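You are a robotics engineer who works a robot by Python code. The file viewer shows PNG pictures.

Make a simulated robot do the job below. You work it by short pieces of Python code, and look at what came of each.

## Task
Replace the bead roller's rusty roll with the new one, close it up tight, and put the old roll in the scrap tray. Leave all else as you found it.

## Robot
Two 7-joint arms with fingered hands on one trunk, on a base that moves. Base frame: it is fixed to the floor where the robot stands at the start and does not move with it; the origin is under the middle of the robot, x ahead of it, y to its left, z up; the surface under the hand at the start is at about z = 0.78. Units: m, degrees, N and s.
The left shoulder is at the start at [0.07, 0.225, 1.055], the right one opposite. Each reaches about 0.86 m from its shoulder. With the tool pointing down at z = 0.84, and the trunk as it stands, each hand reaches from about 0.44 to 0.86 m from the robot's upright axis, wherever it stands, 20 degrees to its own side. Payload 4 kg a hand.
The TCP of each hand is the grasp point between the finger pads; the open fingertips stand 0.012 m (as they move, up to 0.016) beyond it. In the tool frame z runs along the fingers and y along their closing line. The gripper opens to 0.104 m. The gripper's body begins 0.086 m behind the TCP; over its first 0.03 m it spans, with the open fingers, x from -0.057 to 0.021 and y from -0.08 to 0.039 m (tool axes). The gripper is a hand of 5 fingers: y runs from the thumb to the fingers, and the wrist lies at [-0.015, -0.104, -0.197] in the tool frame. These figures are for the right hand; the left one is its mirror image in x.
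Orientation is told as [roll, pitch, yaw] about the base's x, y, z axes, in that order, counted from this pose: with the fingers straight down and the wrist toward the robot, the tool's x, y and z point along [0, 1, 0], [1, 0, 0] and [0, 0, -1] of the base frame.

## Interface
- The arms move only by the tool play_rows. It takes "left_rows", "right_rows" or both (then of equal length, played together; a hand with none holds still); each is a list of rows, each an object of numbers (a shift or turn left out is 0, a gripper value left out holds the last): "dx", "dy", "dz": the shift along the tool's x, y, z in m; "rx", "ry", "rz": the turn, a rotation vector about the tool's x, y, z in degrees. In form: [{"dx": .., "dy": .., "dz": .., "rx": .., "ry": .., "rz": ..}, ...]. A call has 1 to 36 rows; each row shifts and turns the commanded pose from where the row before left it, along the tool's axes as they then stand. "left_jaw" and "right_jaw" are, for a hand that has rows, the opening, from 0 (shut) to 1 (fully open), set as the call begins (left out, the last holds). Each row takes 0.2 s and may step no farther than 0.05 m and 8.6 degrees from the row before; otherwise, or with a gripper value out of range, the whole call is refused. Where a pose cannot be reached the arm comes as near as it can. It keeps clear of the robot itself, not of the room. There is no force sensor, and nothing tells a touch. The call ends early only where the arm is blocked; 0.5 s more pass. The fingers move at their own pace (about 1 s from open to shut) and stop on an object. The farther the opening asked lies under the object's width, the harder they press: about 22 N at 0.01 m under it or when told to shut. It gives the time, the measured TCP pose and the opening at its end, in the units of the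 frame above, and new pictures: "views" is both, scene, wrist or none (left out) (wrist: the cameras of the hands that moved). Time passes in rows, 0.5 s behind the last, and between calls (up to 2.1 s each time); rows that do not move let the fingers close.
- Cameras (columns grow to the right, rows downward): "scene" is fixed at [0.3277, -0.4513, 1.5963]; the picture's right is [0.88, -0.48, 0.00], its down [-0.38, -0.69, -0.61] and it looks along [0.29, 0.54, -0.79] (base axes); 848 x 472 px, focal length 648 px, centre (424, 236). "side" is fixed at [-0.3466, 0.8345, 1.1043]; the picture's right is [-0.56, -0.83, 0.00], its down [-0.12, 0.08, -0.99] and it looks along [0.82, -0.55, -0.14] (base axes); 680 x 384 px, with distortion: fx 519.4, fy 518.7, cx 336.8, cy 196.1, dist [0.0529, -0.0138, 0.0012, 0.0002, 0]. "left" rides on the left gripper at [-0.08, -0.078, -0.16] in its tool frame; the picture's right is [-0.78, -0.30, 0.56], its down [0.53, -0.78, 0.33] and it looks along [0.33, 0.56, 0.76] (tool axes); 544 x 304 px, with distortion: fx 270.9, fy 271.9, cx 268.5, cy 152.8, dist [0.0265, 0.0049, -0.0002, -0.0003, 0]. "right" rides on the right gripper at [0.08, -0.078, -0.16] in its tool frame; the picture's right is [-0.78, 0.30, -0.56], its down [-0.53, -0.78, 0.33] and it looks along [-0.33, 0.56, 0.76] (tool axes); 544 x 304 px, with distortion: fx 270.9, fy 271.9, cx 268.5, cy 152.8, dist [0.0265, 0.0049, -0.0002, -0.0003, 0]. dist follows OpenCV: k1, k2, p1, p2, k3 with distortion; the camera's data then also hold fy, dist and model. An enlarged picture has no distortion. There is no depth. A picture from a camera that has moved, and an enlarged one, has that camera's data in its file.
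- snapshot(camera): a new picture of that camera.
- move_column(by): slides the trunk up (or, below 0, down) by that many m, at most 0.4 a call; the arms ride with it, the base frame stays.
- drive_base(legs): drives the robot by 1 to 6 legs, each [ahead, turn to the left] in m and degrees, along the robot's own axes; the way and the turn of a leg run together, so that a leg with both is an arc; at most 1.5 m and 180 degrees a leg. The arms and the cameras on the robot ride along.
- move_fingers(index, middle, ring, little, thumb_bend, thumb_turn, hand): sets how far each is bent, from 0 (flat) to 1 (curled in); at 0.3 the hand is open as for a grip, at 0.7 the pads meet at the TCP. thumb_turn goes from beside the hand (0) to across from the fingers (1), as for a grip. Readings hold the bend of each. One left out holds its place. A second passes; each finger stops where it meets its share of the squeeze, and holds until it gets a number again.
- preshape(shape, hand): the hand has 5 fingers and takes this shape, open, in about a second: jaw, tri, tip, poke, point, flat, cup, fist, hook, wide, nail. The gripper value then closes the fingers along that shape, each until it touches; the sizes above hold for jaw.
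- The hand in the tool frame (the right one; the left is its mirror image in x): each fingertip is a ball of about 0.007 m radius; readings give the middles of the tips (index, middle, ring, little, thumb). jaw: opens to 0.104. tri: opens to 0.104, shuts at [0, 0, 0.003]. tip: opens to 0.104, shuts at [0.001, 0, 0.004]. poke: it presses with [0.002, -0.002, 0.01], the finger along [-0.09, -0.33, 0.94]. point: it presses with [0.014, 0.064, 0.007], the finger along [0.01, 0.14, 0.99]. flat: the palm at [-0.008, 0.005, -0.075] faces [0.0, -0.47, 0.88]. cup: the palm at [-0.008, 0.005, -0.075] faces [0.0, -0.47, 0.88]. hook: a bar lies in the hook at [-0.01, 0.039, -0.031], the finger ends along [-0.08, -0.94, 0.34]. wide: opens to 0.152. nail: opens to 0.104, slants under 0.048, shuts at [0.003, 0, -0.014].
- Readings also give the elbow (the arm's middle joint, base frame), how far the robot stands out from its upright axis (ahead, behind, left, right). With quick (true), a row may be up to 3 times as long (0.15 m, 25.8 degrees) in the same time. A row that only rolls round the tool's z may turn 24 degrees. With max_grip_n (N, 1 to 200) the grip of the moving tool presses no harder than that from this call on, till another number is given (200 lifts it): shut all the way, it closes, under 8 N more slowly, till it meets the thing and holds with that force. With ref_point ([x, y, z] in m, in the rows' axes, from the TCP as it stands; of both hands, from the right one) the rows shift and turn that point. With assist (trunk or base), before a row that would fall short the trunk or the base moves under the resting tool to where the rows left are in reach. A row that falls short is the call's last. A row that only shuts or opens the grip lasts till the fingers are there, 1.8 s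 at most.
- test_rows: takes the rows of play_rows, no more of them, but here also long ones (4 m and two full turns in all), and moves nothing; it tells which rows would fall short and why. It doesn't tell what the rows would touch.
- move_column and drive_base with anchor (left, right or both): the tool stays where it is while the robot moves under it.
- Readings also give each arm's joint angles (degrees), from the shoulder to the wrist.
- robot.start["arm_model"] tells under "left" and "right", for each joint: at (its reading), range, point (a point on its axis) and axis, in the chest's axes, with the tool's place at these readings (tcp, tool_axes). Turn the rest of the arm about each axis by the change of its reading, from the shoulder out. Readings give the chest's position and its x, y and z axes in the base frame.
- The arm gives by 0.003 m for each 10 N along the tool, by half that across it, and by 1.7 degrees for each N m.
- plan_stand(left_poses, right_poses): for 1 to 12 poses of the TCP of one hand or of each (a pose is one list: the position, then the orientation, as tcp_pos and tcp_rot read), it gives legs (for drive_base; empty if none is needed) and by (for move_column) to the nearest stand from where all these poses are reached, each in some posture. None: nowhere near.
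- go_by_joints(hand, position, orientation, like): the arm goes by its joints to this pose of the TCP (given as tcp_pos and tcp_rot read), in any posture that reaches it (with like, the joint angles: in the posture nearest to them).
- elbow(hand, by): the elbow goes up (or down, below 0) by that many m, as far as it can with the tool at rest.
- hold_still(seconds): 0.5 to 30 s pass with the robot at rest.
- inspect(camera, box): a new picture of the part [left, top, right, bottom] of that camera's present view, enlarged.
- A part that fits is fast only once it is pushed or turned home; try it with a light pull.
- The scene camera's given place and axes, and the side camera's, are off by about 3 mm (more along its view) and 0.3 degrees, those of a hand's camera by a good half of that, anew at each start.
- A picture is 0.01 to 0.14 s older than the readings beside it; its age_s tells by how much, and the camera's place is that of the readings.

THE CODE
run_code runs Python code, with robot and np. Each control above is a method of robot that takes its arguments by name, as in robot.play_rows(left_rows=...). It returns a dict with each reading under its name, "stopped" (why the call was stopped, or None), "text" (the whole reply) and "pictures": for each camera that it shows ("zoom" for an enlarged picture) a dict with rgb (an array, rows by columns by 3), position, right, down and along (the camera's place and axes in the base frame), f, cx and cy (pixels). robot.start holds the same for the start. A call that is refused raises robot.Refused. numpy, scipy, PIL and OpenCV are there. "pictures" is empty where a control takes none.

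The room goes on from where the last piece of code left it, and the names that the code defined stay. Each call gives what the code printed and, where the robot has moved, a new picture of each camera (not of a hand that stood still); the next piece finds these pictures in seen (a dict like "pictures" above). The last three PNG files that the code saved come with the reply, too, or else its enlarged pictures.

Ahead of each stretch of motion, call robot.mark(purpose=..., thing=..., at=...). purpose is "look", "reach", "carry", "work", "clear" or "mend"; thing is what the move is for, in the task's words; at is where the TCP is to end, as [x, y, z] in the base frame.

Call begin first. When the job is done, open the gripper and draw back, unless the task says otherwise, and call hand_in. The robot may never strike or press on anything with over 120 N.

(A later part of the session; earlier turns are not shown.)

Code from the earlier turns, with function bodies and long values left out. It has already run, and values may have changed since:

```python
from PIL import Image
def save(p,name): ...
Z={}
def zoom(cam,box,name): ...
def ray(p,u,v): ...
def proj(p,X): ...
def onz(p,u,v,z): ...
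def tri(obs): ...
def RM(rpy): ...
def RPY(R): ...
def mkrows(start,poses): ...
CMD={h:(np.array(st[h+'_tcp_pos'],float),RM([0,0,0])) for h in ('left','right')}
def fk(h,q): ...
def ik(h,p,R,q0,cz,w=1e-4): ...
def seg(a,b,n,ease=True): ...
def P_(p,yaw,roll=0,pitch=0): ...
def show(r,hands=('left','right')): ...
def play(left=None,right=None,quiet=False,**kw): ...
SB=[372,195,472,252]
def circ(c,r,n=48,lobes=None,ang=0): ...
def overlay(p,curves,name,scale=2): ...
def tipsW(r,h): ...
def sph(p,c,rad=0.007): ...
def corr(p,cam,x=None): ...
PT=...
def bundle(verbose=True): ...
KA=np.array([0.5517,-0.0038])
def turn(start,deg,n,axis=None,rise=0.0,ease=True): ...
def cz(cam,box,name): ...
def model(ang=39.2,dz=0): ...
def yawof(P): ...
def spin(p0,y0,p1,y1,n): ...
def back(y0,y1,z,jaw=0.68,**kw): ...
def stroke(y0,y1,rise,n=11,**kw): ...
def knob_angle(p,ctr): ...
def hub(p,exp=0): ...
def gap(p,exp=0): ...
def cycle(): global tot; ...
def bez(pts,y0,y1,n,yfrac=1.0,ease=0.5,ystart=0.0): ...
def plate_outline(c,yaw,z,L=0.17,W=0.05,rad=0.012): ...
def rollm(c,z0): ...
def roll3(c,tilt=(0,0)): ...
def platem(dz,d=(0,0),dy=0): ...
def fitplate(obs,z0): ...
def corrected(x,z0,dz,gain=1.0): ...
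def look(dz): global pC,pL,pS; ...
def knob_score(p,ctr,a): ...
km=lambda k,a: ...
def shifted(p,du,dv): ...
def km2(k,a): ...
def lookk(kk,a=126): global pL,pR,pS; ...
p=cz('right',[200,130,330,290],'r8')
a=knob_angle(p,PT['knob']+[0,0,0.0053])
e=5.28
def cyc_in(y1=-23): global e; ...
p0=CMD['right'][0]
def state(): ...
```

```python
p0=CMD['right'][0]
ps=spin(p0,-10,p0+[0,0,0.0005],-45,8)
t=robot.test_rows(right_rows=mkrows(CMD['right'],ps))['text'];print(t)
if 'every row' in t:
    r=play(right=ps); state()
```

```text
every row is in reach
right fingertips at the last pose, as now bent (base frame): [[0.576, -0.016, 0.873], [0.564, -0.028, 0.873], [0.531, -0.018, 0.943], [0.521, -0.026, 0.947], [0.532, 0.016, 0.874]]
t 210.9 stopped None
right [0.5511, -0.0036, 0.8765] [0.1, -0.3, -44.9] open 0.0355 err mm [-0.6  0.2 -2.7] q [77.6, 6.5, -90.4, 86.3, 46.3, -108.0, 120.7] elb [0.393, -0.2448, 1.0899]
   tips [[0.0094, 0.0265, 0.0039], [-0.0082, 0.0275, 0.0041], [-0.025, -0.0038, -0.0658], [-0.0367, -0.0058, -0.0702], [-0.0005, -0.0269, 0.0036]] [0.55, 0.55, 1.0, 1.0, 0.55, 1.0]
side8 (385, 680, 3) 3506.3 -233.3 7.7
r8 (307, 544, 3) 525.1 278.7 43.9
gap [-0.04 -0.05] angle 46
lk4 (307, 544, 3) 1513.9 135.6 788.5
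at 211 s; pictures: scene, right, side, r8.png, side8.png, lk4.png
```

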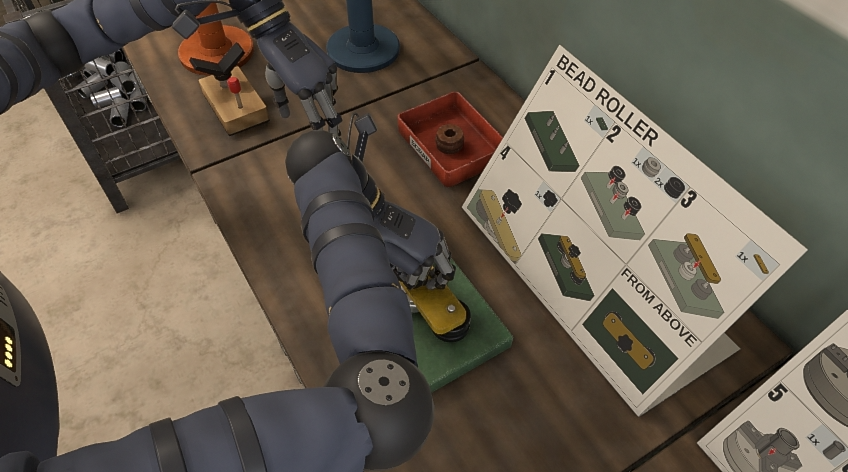

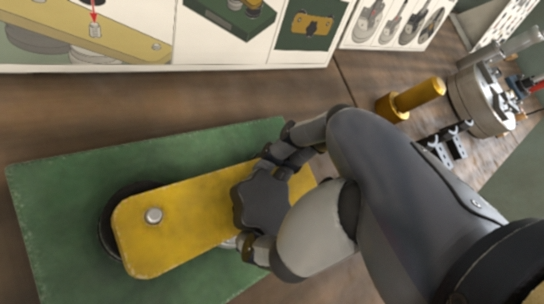

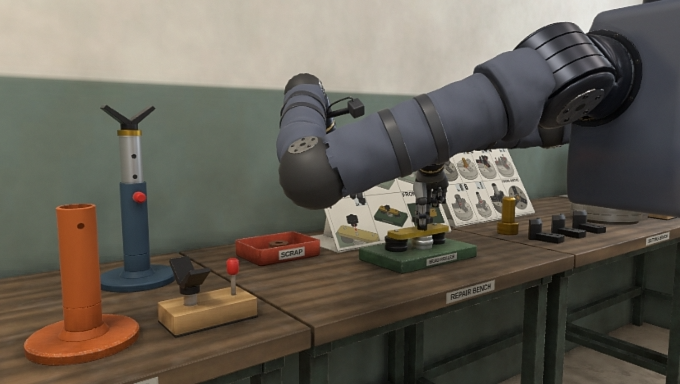

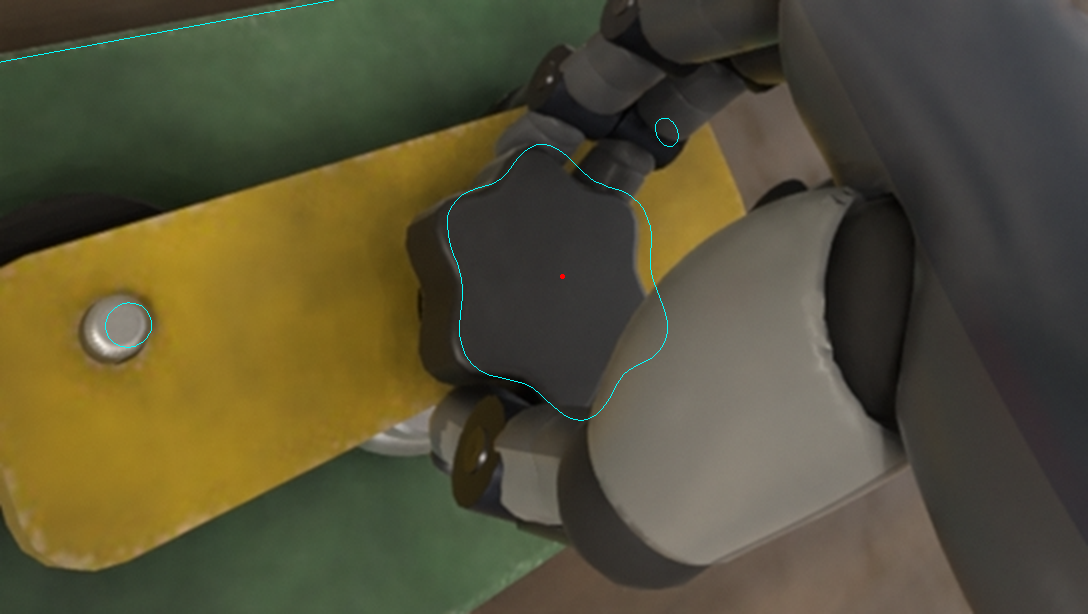

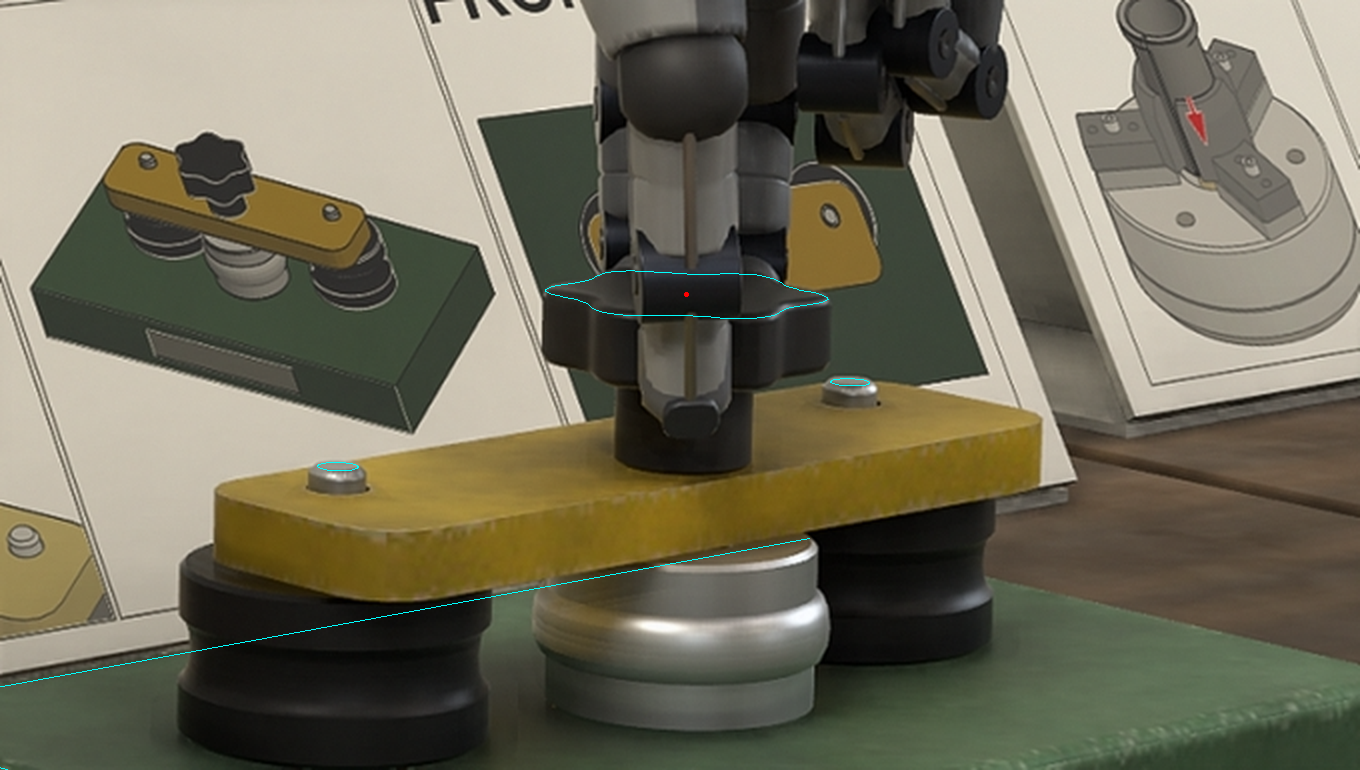

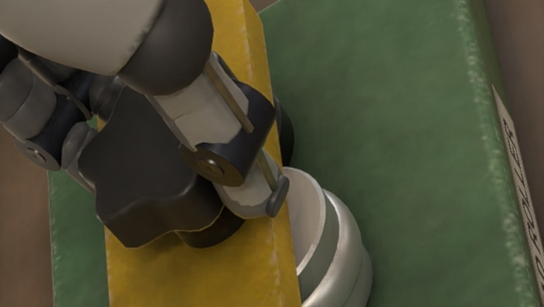

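```python
p0=CMD['right'][0]
ps=spin(p0,-45,p0,-65,6)
t=robot.test_rows(right_rows=mkrows(CMD['right'],ps))['text'];print(t)
if 'every row' in t:
    r=play(right=ps); state()
```

```text
every row is in reach
right fingertips at the last pose, as now bent (base frame): [[0.57, -0.023, 0.873], [0.555, -0.031, 0.873], [0.527, -0.011, 0.943], [0.515, -0.015, 0.947], [0.54, 0.021, 0.874]]
t 212.3 stopped None
right [0.5509, -0.0033, 0.8764] [0.0, -0.4, -64.8] open 0.0355 err mm [-0.8  0.5 -2.8] q [82.1, 0.3, -96.3, 74.9, 59.6, -110.6, 137.5] elb [0.3963, -0.2085, 1.1175]
   tips [[0.0094, 0.0265, 0.0039], [-0.0092, 0.0271, 0.0046], [-0.025, -0.0038, -0.0658], [-0.0367, -0.0058, -0.0702], [-0.0005, -0.0269, 0.0036]] [0.55, 0.55, 1.0, 1.0, 0.57, 1.0]
side8 (385, 680, 3) 3506.3 -233.3 7.7
r8 (307, 544, 3) 525.1 278.7 43.9
gap [ 0.02 -0.03] angle 31
lk4 (307, 544, 3) 1513.9 135.6 788.5
at 212 s; pictures: scene, right, side, r8.png, side8.png, lk4.png
```

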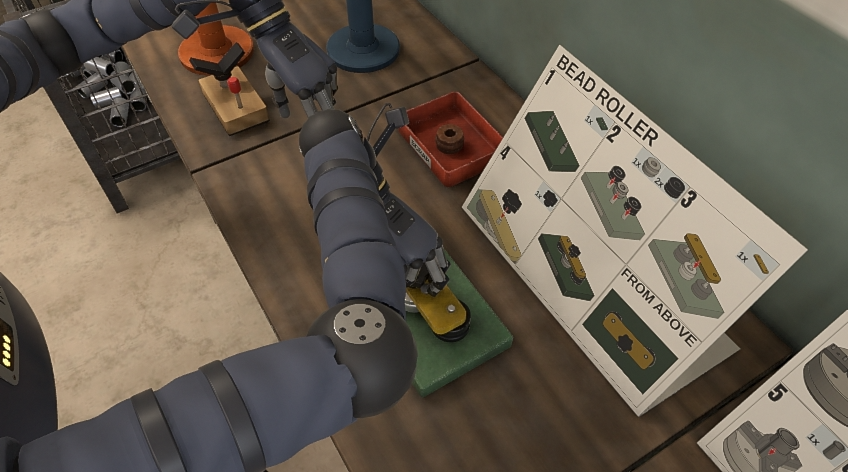

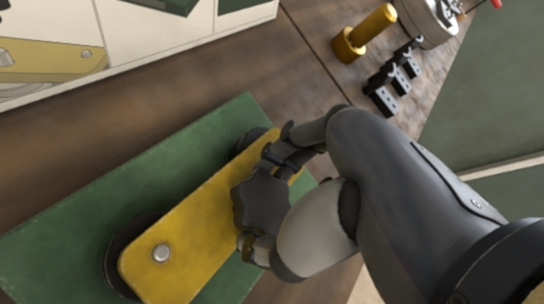

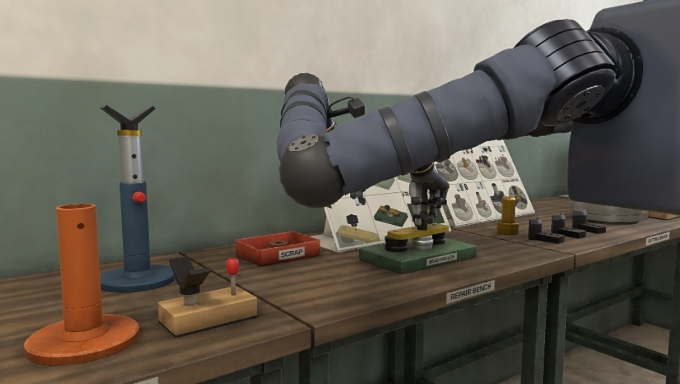

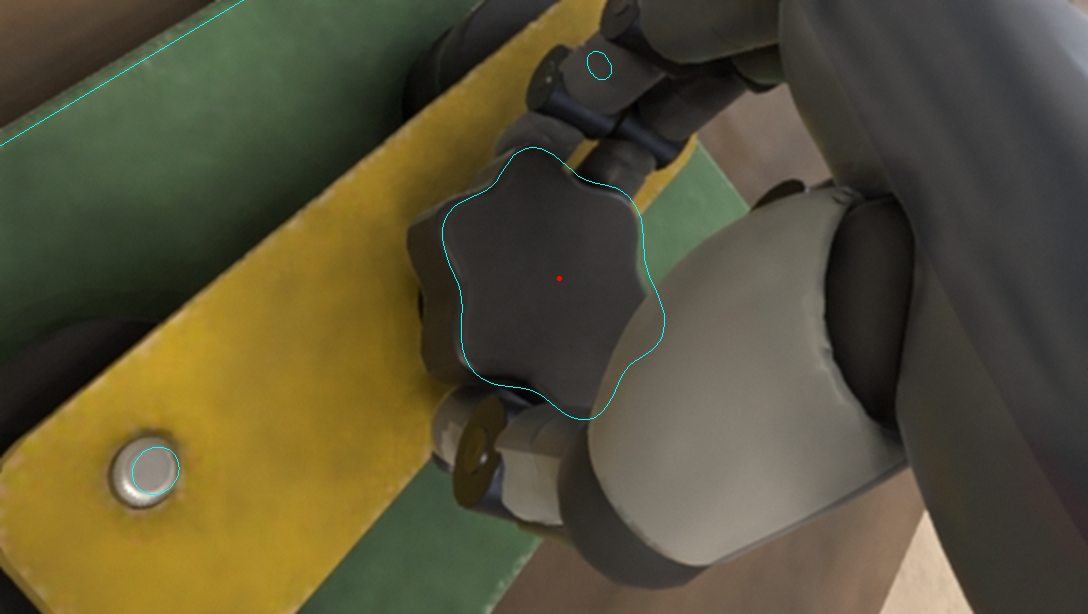

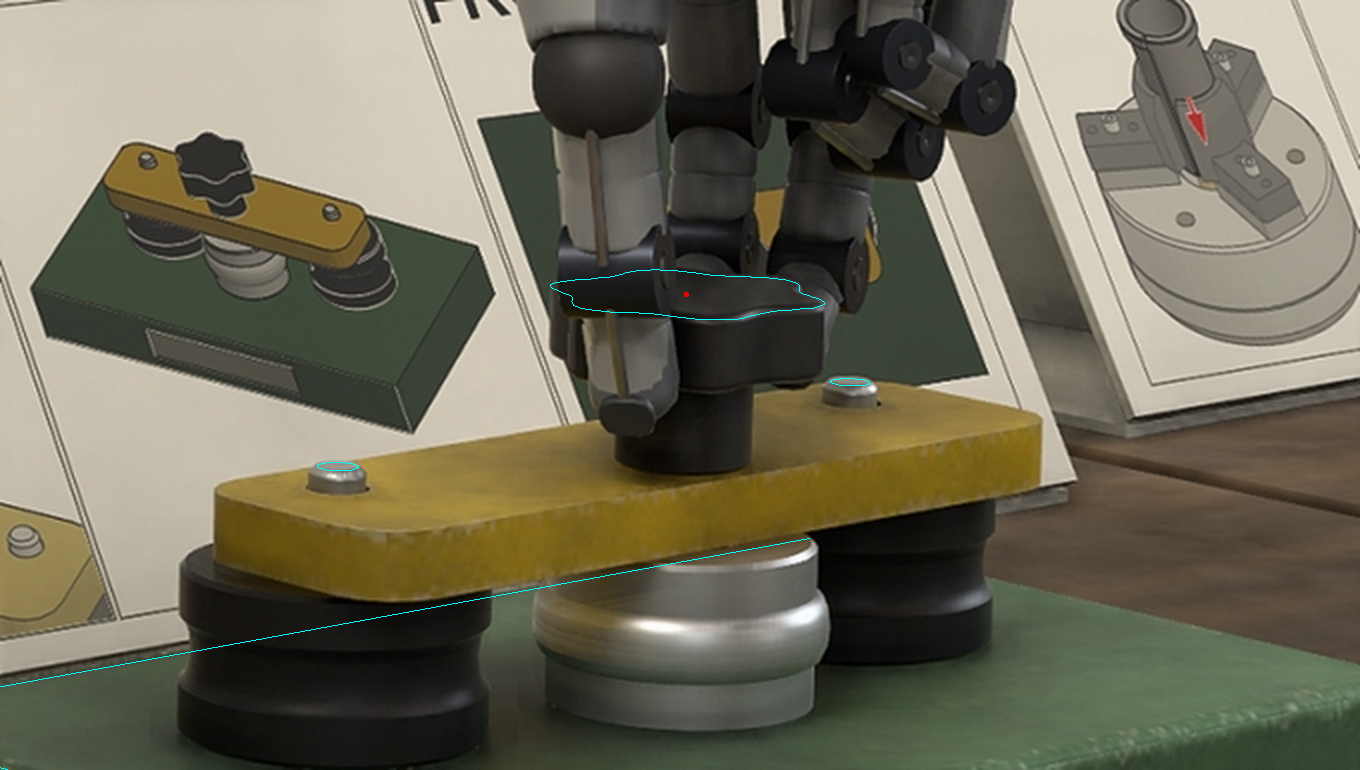

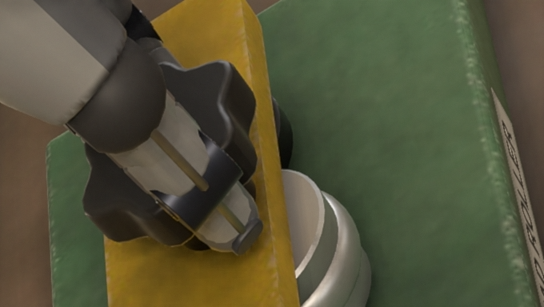

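```python
ref_side=Z['side8']; ref_r=Z['r8']; ref_l=Z['lk4']
p0=CMD['right'][0]
ps=spin(p0,-65,p0,-83,6)
t=robot.test_rows(right_rows=mkrows(CMD['right'],ps))['text'];print(t)
if 'every row' in t:
    r=play(right=ps); state()
```

```text
every row is in reach
right fingertips at the last pose, as now bent (base frame): [[0.563, -0.028, 0.873], [0.545, -0.031, 0.873], [0.526, -0.003, 0.943], [0.514, -0.003, 0.947], [0.548, 0.023, 0.874]]
t 214.4 stopped None
right [0.5509, -0.0034, 0.8767] [0.0, -0.3, -82.4] open 0.035 err mm [-0.8  0.4 -2.5] q [82.9, -4.1, -96.8, 64.5, 68.0, -113.9, 149.2] elb [0.3937, -0.1808, 1.1217]
   tips [[0.0094, 0.0265, 0.0039], [-0.0091, 0.0264, 0.0036], [-0.025, -0.0038, -0.0658], [-0.0367, -0.0058, -0.0702], [-0.0008, -0.0273, 0.0035]] [0.56, 0.55, 1.0, 1.0, 0.58, 1.0]
side8 (385, 680, 3) 3506.3 -233.3 7.7
r8 (307, 544, 3) 525.1 278.7 43.9
gap [-0.08 -0.03] angle 18
lk4 (307, 544, 3) 1513.9 135.6 788.5
at 214 s; pictures: scene, right, side, r8.png, side8.png, lk4.png
```

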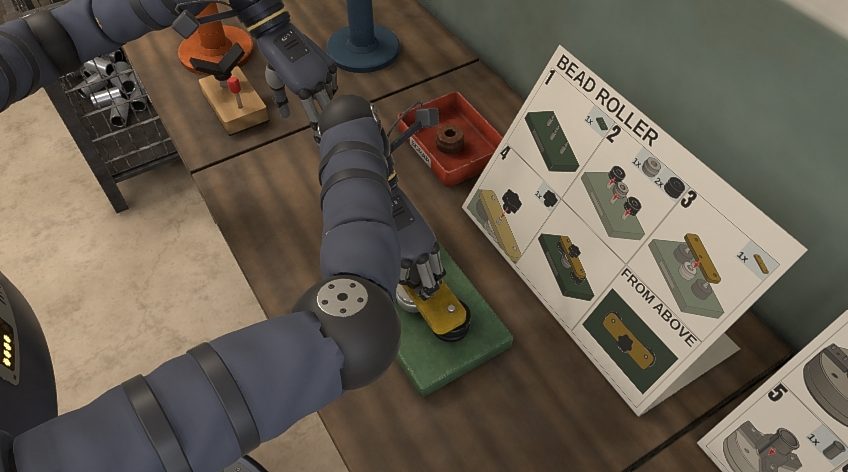

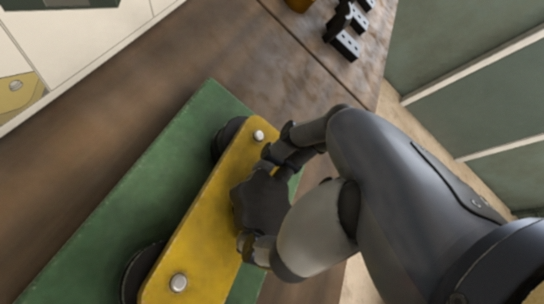

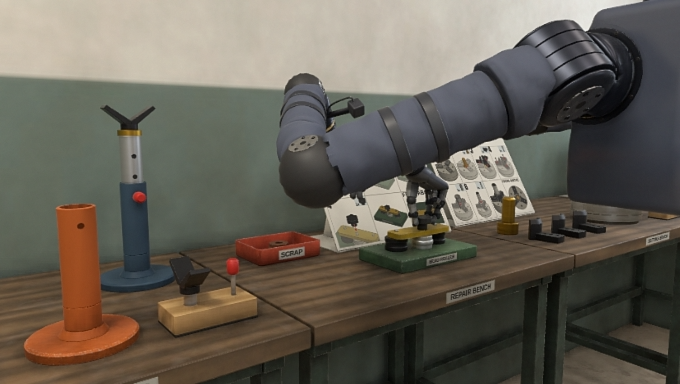

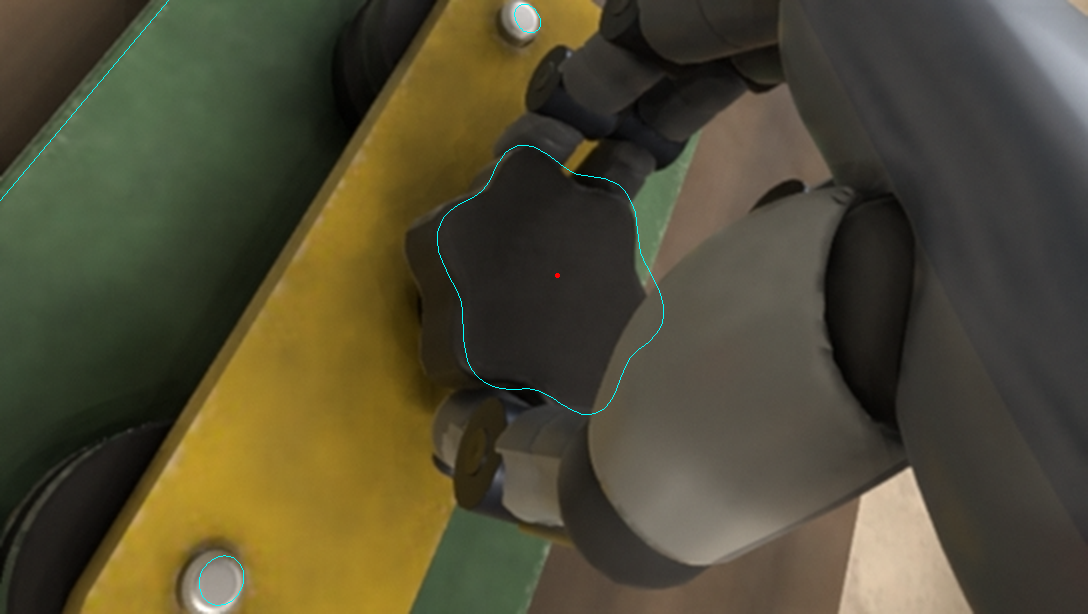

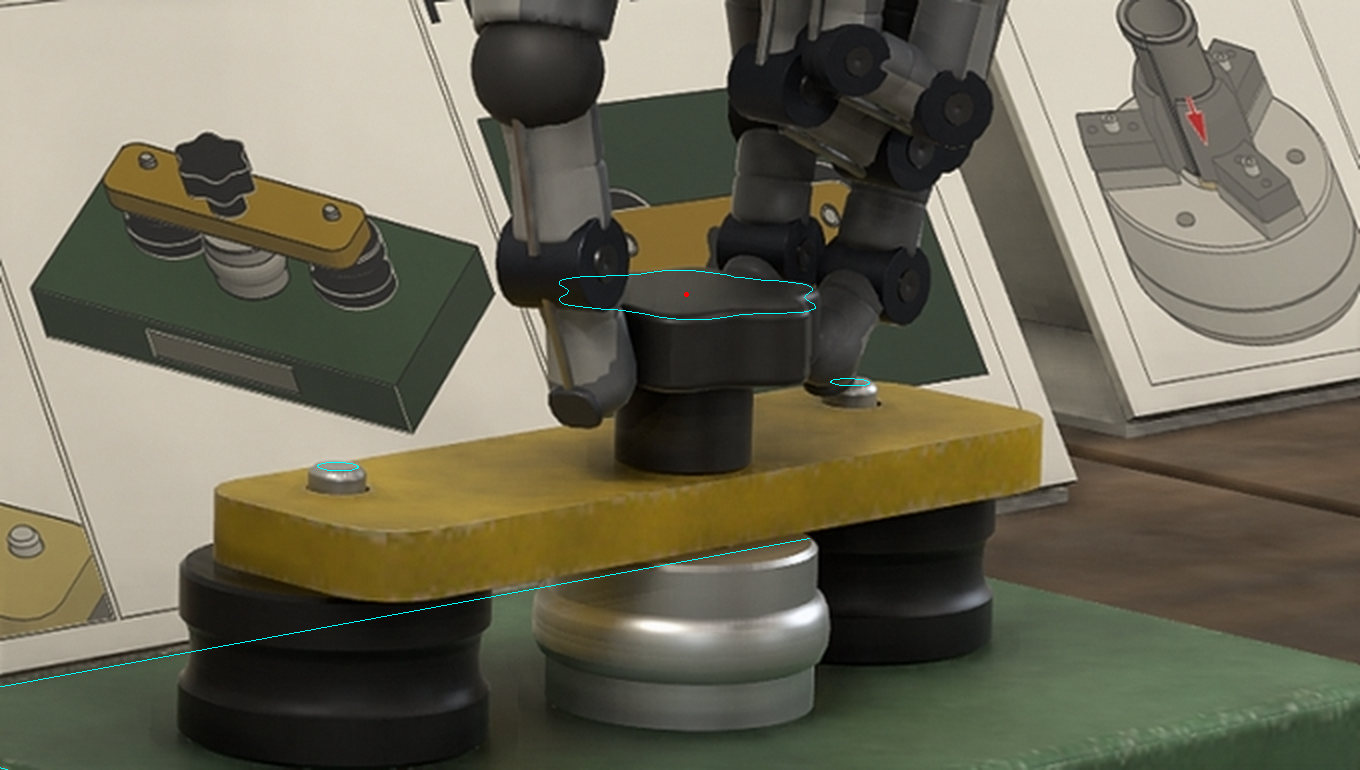

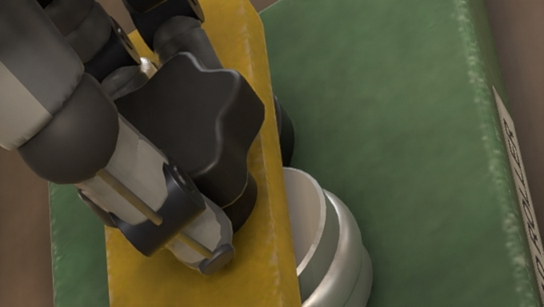

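```python
p0=CMD['right'][0]
ps=spin(p0,-83,p0,-99,6)
t=robot.test_rows(right_rows=mkrows(CMD['right'],ps))['text'];print(t)
if 'every row' in t:
    r=play(right=ps); state()
```

```text
every row is in reach
right fingertips at the last pose, as now bent (base frame): [[0.556, -0.031, 0.873], [0.538, -0.028, 0.873], [0.527, 0.004, 0.943], [0.515, 0.007, 0.947], [0.554, 0.023, 0.874]]
t 216.0 stopped None
right [0.55, -0.0042, 0.8763] [-0.2, -0.2, -98.6] open 0.0352 err mm [-1.7 -0.4 -2.9] q [84.4, -8.1, -99.0, 53.8, 77.9, -115.3, 159.1] elb [0.3909, -0.1615, 1.1253]
   tips [[0.0094, 0.0265, 0.0039], [-0.008, 0.0269, 0.0038], [-0.025, -0.0038, -0.0658], [-0.0367, -0.0058, -0.0702], [-0.0008, -0.0273, 0.0035]] [0.56, 0.55, 1.0, 1.0, 0.58, 1.0]
side8 (385, 680, 3) 3506.3 -233.3 7.7
r8 (307, 544, 3) 525.1 278.7 43.9
gap [-0.05 -0.07] angle 6
lk4 (307, 544, 3) 1513.9 135.6 788.5
at 216 s; pictures: scene, right, side, r8.png, side8.png, lk4.png
```

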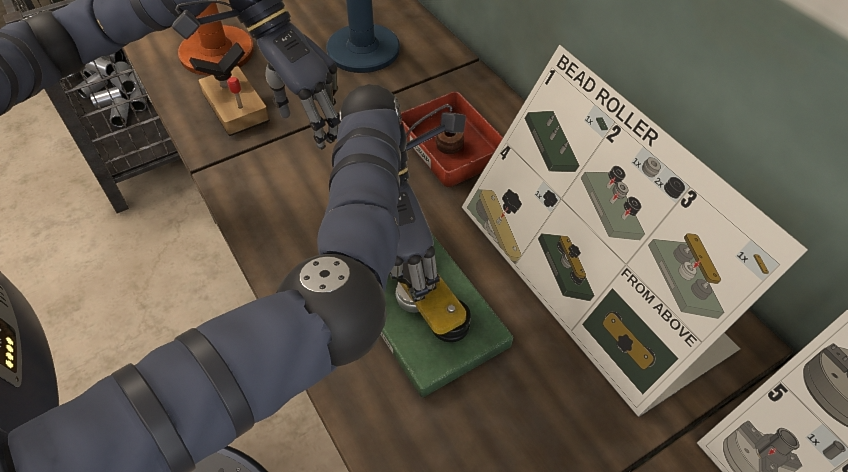

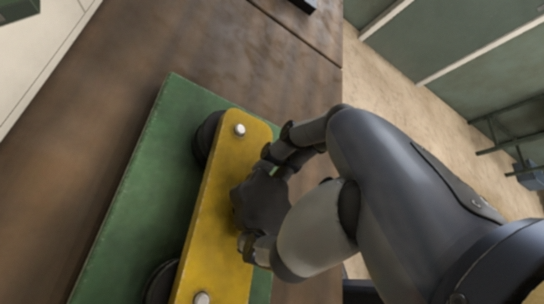

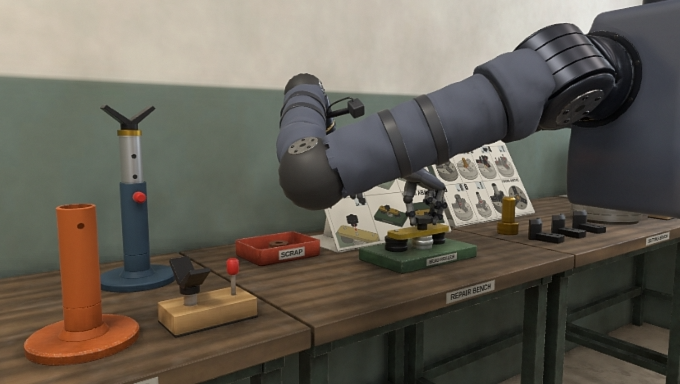

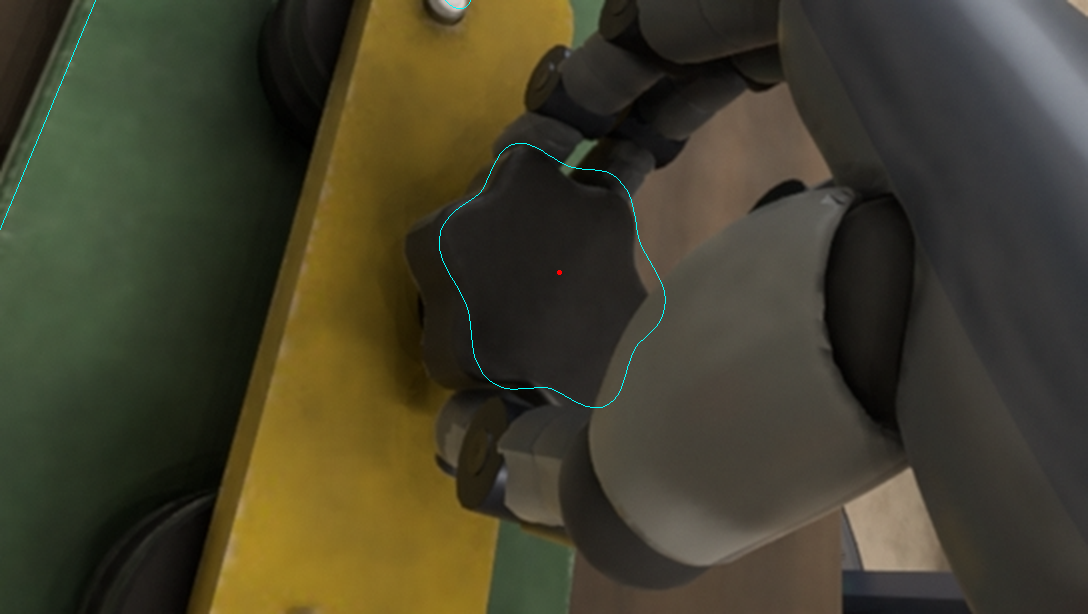

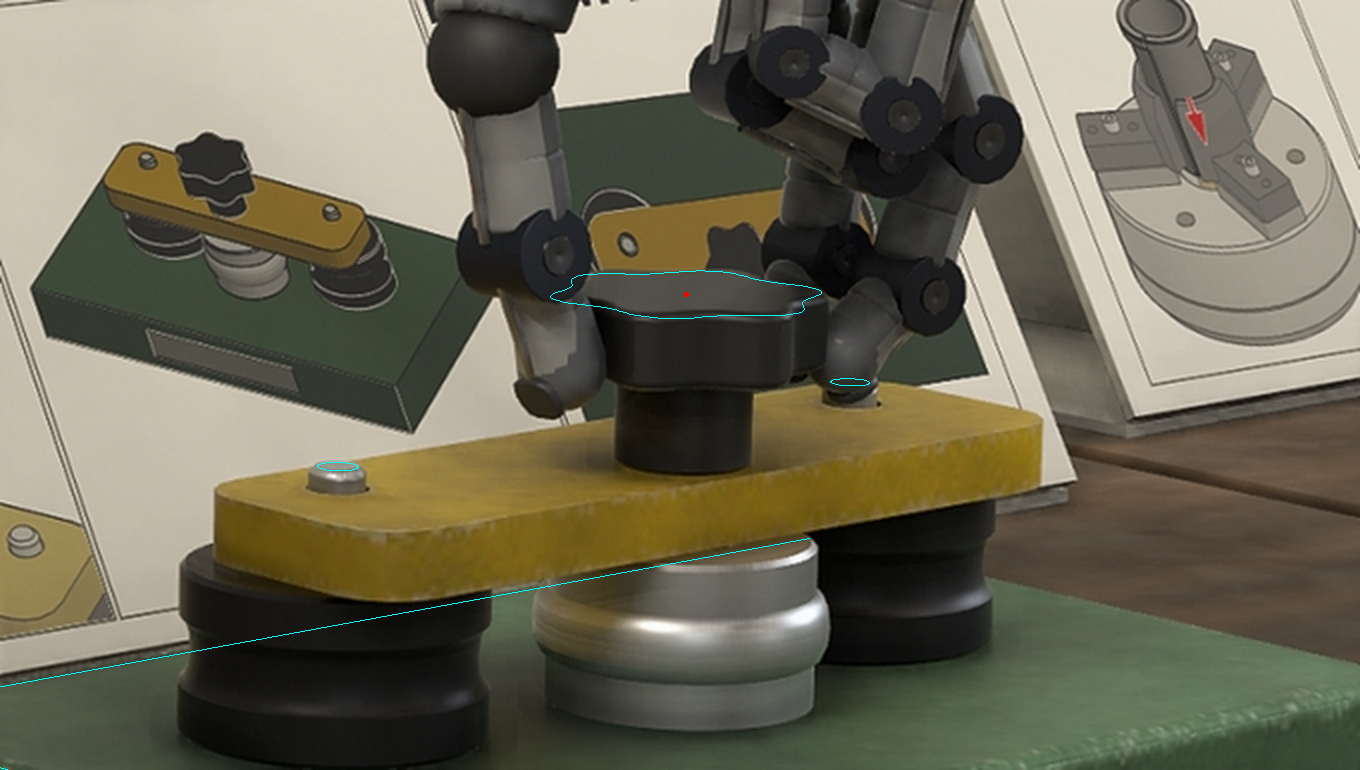

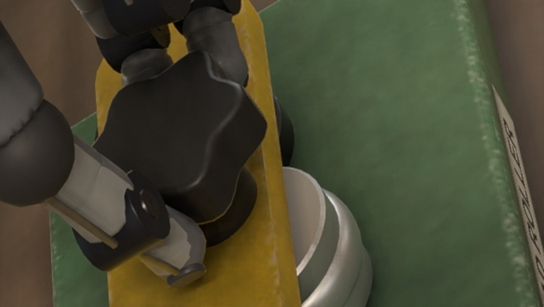

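```python
r=play(right=[CMD['right']]+spin(CMD['right'][0],-99,np.r_[KA,0.880],30,8),right_jaw=0.68)
pS=cz('side',SB,'sideA'); print(gap(pS,0))
p=cz('right',[200,130,330,290],'rA'); a=knob_angle(p,PT['knob']); print(a); overlay(p,model(a),'o1')
pl=cz('left',[258,10,328,66],'lA'); overlay(shifted(pl,-15,-8),model(a),'o2')
overlay(pS,model(a),'o3')
```

```text
t 219.9 stopped None
right [0.5514, -0.0039, 0.8767] [0.2, 0.1, 30.0] open 0.0702 err mm [-0.3 -0.1 -3.3] q [93.5, 25.0, -110.4, 101.3, 54.7, -48.8, 64.1] elb [0.3766, -0.3503, 1.1788]
   tips [[0.009, 0.0418, 0.0043], [-0.008, 0.0432, 0.0042], [-0.0245, -0.007, -0.0563], [-0.0356, -0.0083, -0.0617], [0.0006, -0.0428, 0.0033]] [0.43, 0.43, 0.95, 0.96, 0.43, 0.99]
sideA (385, 680, 3) 3506.3 -233.3 7.7
[0.02 0.08]
rA (307, 544, 3) 525.1 278.7 43.9
54
lA (307, 544, 3) 1513.9 135.6 788.5
at 220 s; pictures: scene, right, side, lA.png, o2.png, o3.png
```

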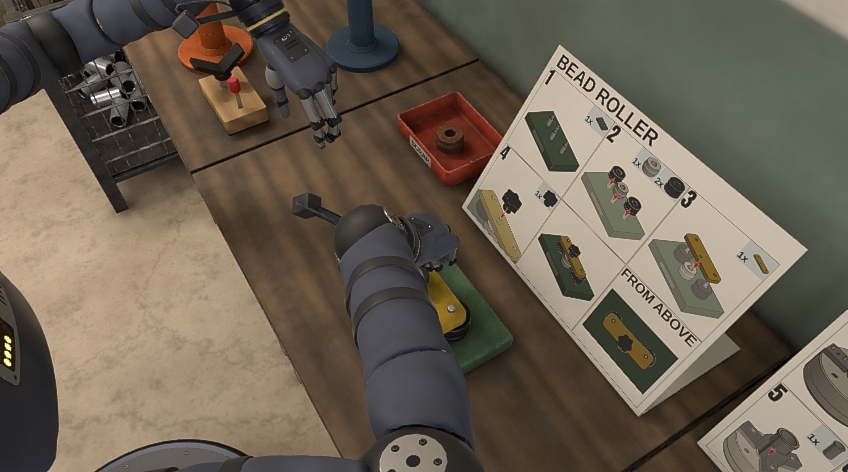

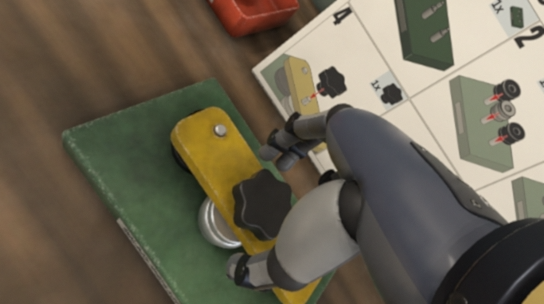

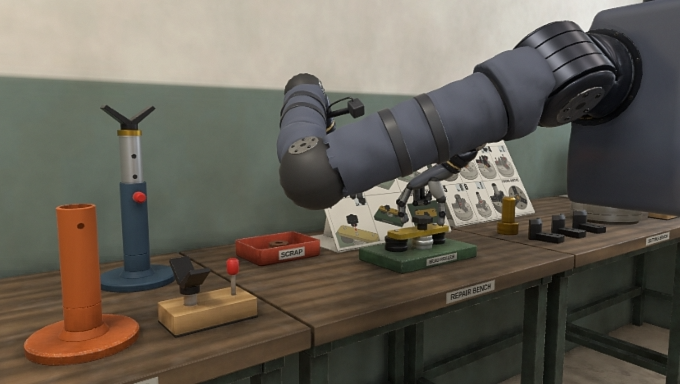

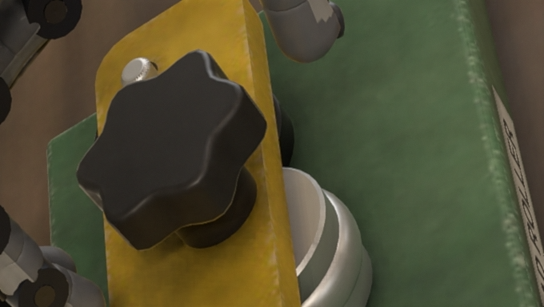

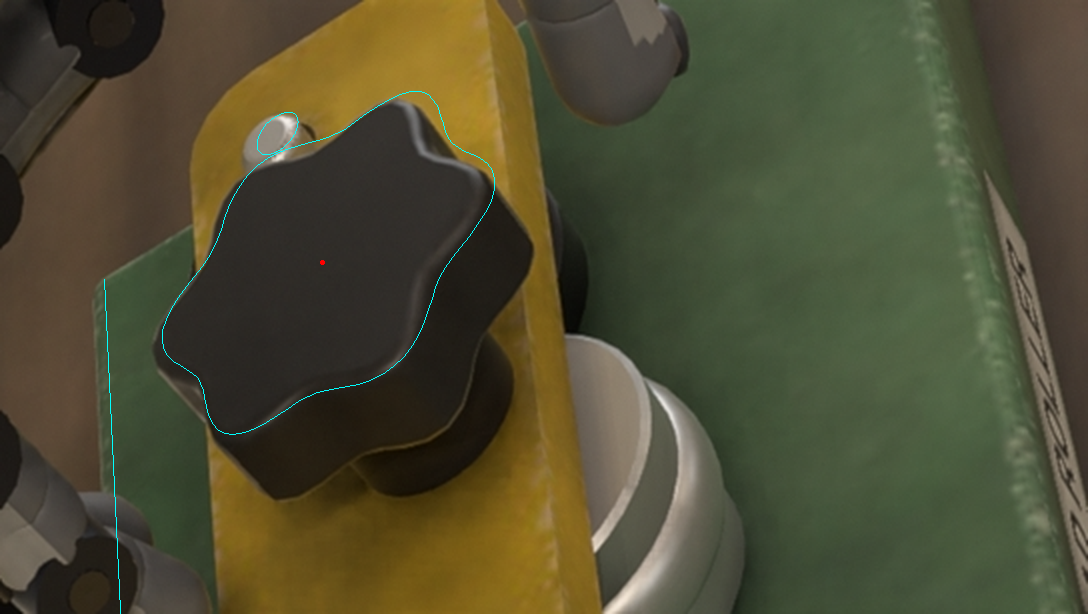

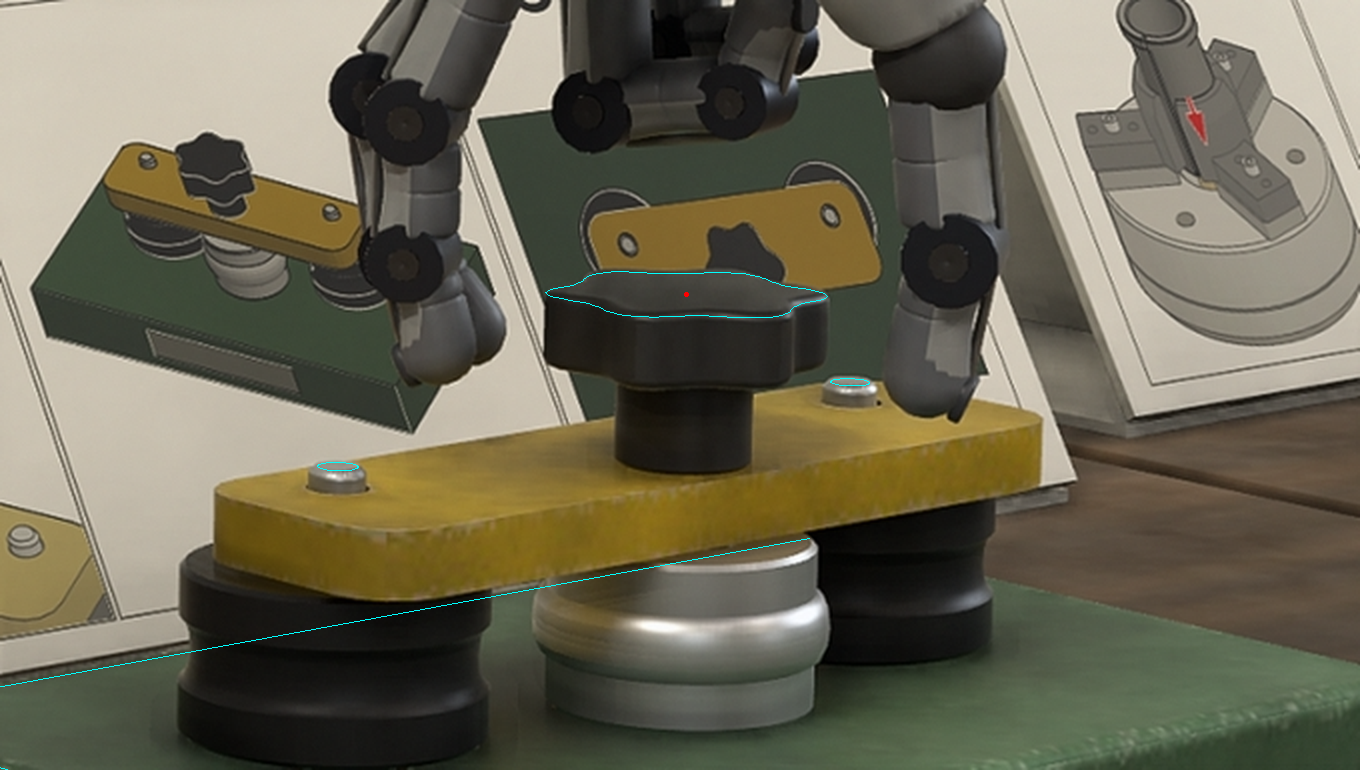

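```python
p0=CMD['right'][0]
r=play(right=[P_(p0,27)]*5,right_jaw=0.0)
pA=cz('right',[200,130,330,290],'rB0')
r=play(right=spin(p0,27,p0,-3,7))
pB=cz('right',[200,130,330,290],'rB1')
pl=cz('left',[258,10,328,66],'lB')
pS=cz('side',SB,'sideB'); print(gap(pS,0),knob_angle(pA,PT['knob']),knob_angle(pB,PT['knob']))
Image.fromarray(np.concatenate([pA['rgb'][:,150:400],pB['rgb'][:,150:400]],1)).resize((1250,768),Image.LANCZOS).save('cmp.png')
```

```text
t 221.4 stopped None
right [0.552, -0.0029, 0.8765] [0.2, 0.0, 27.1] open 0.0417 err mm [ 0.3  0.9 -3.5] q [94.7, 24.2, -111.2, 101.7, 54.0, -50.3, 68.4] elb [0.3784, -0.3447, 1.179]
   tips [[0.0087, 0.0279, 0.004], [-0.0084, 0.028, 0.0035], [-0.0245, -0.007, -0.0563], [-0.0356, -0.0083, -0.0617], [-0.0003, -0.0298, 0.0031]] [0.54, 0.54, 0.95, 0.96, 0.54, 1.0]
rB0 (307, 544, 3) 525.1 278.7 43.9
t 223.3 stopped None
right [0.5516, -0.0029, 0.877] [0.0, 0.0, -2.2] open 0.0345 err mm [-0.1  0.9 -3. ] q [91.7, 17.2, -108.2, 100.4, 49.6, -73.2, 97.4] elb [0.3905, -0.3051, 1.171]
   tips [[0.0103, 0.0253, 0.0039], [-0.0075, 0.0279, 0.0041], [-0.025, -0.0048, -0.0672], [-0.0364, -0.0054, -0.0698], [-0.0023, -0.0263, 0.003]] [0.56, 0.54, 1.0, 1.0, 0.58, 1.0]
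rB1 (307, 544, 3) 525.1 278.7 43.9
lB (307, 544, 3) 1513.9 135.6 788.5
sideB (385, 680, 3) 3506.3 -233.3 7.7
[-0.11 -0.08] 57 39
at 223 s; pictures: scene, right, side, lB.png, sideB.png, cmp.png
```

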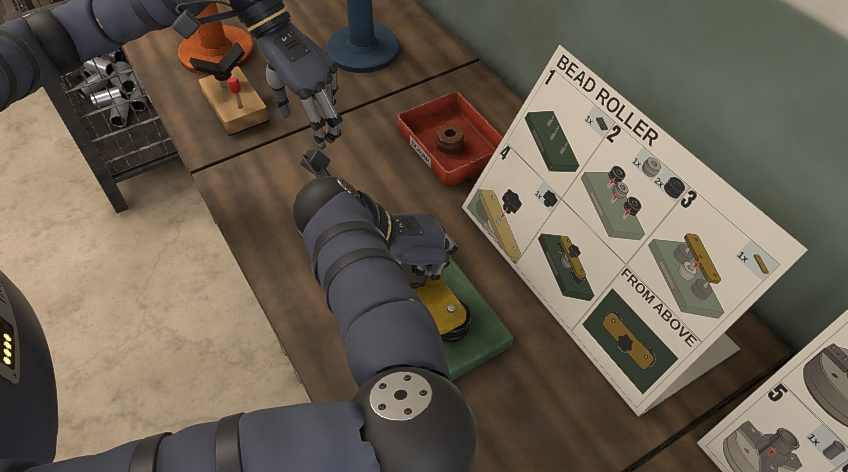

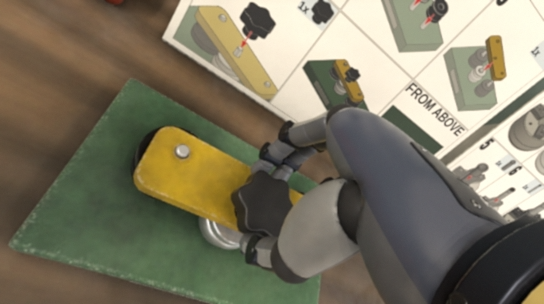

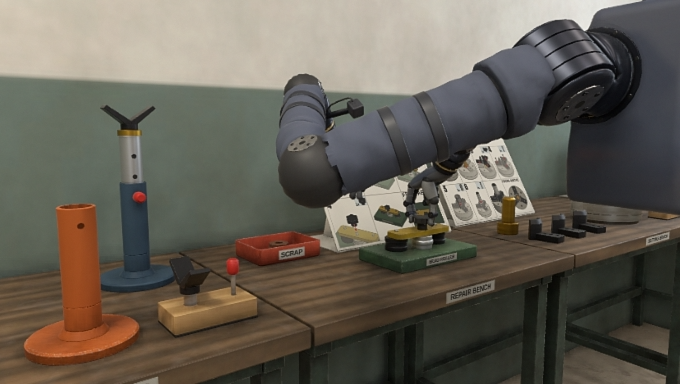

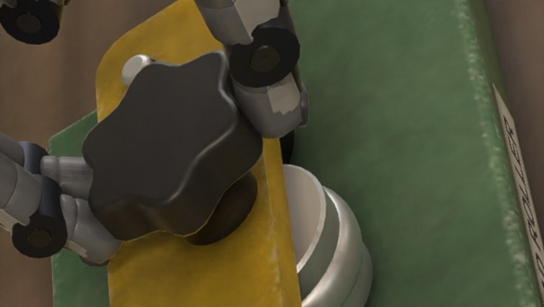

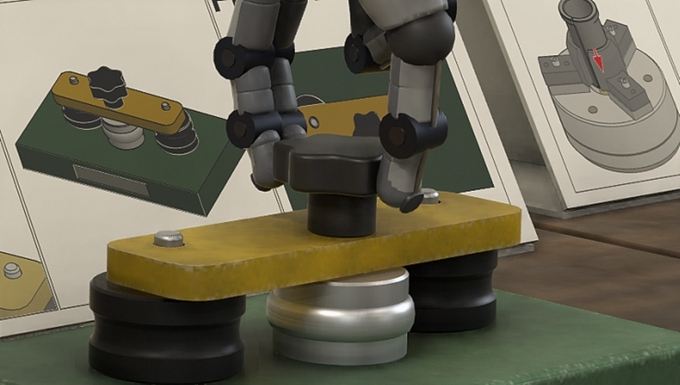

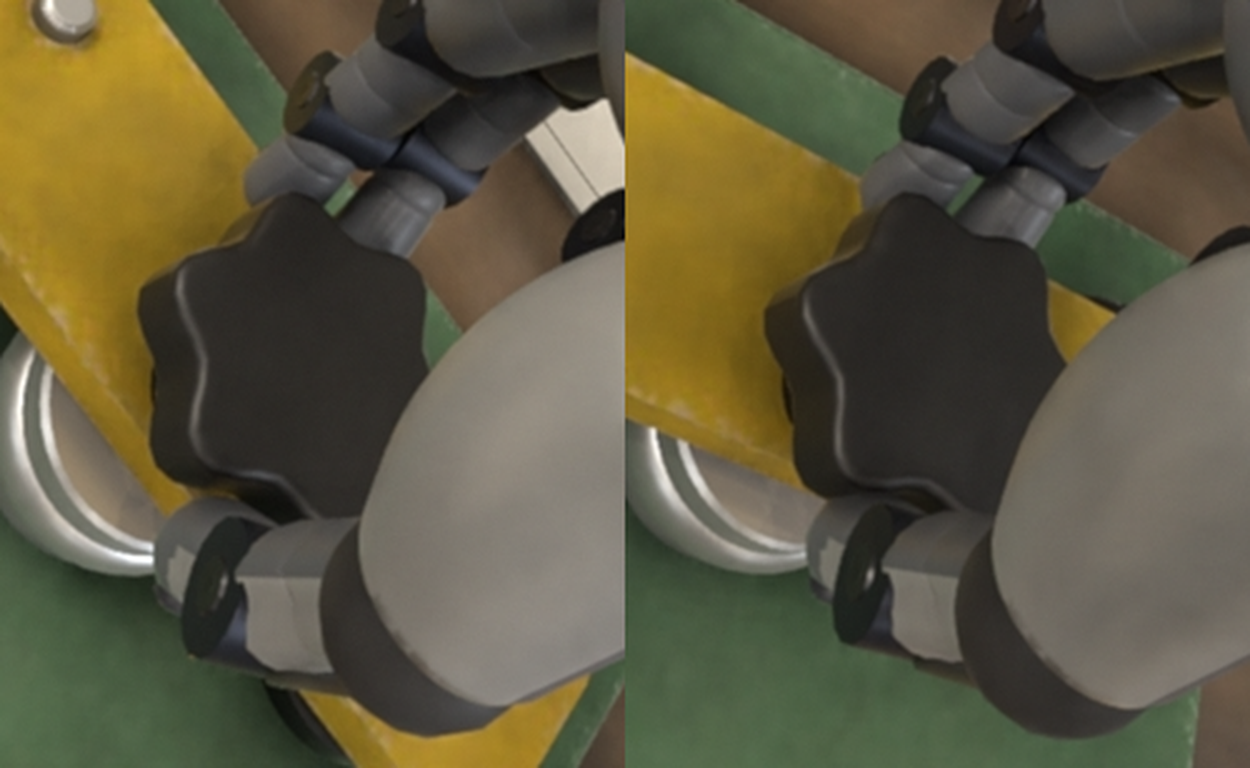

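```python
p0=CMD['right'][0]
r=play(right=spin(p0,-3,p0,-21,6))
pC_=cz('right',[200,130,330,290],'rB2')
pl=cz('left',[258,10,328,66],'lC')
pS=cz('side',SB,'sideC'); print(gap(pS,0),knob_angle(pC_,PT['knob']))
Image.fromarray(np.concatenate([pB['rgb'][:,150:400],pC_['rgb'][:,150:400]],1)).resize((1250,768),Image.LANCZOS).save('cmp.png')
Image.fromarray(np.concatenate([Z[k]['rgb'][120:260,255:435] for k in ('side0','sideB','sideC')],1)).resize((1620,420),Image.LANCZOS).save('cmp2.png')
Image.fromarray(np.concatenate([Z[k]['rgb'][:,40:340] for k in ('lA','lB','lC')],1)).resize((1620,553),Image.LANCZOS).save('cmp3.png')
```

```text
t 224.9 stopped None
right [0.551, -0.0028, 0.8765] [0.1, 0.2, -19.9] open 0.0346 err mm [-0.7  1.  -3.5] q [89.7, 12.4, -105.7, 96.1, 52.1, -85.4, 110.3] elb [0.3929, -0.2766, 1.1604]
   tips [[0.0103, 0.0253, 0.0039], [-0.0069, 0.0279, 0.0042], [-0.025, -0.0048, -0.0672], [-0.0364, -0.0054, -0.0698], [-0.0014, -0.027, 0.0028]] [0.56, 0.54, 1.0, 1.0, 0.58, 1.0]
rB2 (307, 544, 3) 525.1 278.7 43.9
lC (307, 544, 3) 1513.9 135.6 788.5
sideC (385, 680, 3) 3506.3 -233.3 7.7
[-0.16 -0.11] 18
at 225 s; pictures: scene, right, side, cmp.png, cmp2.png, cmp3.png
```

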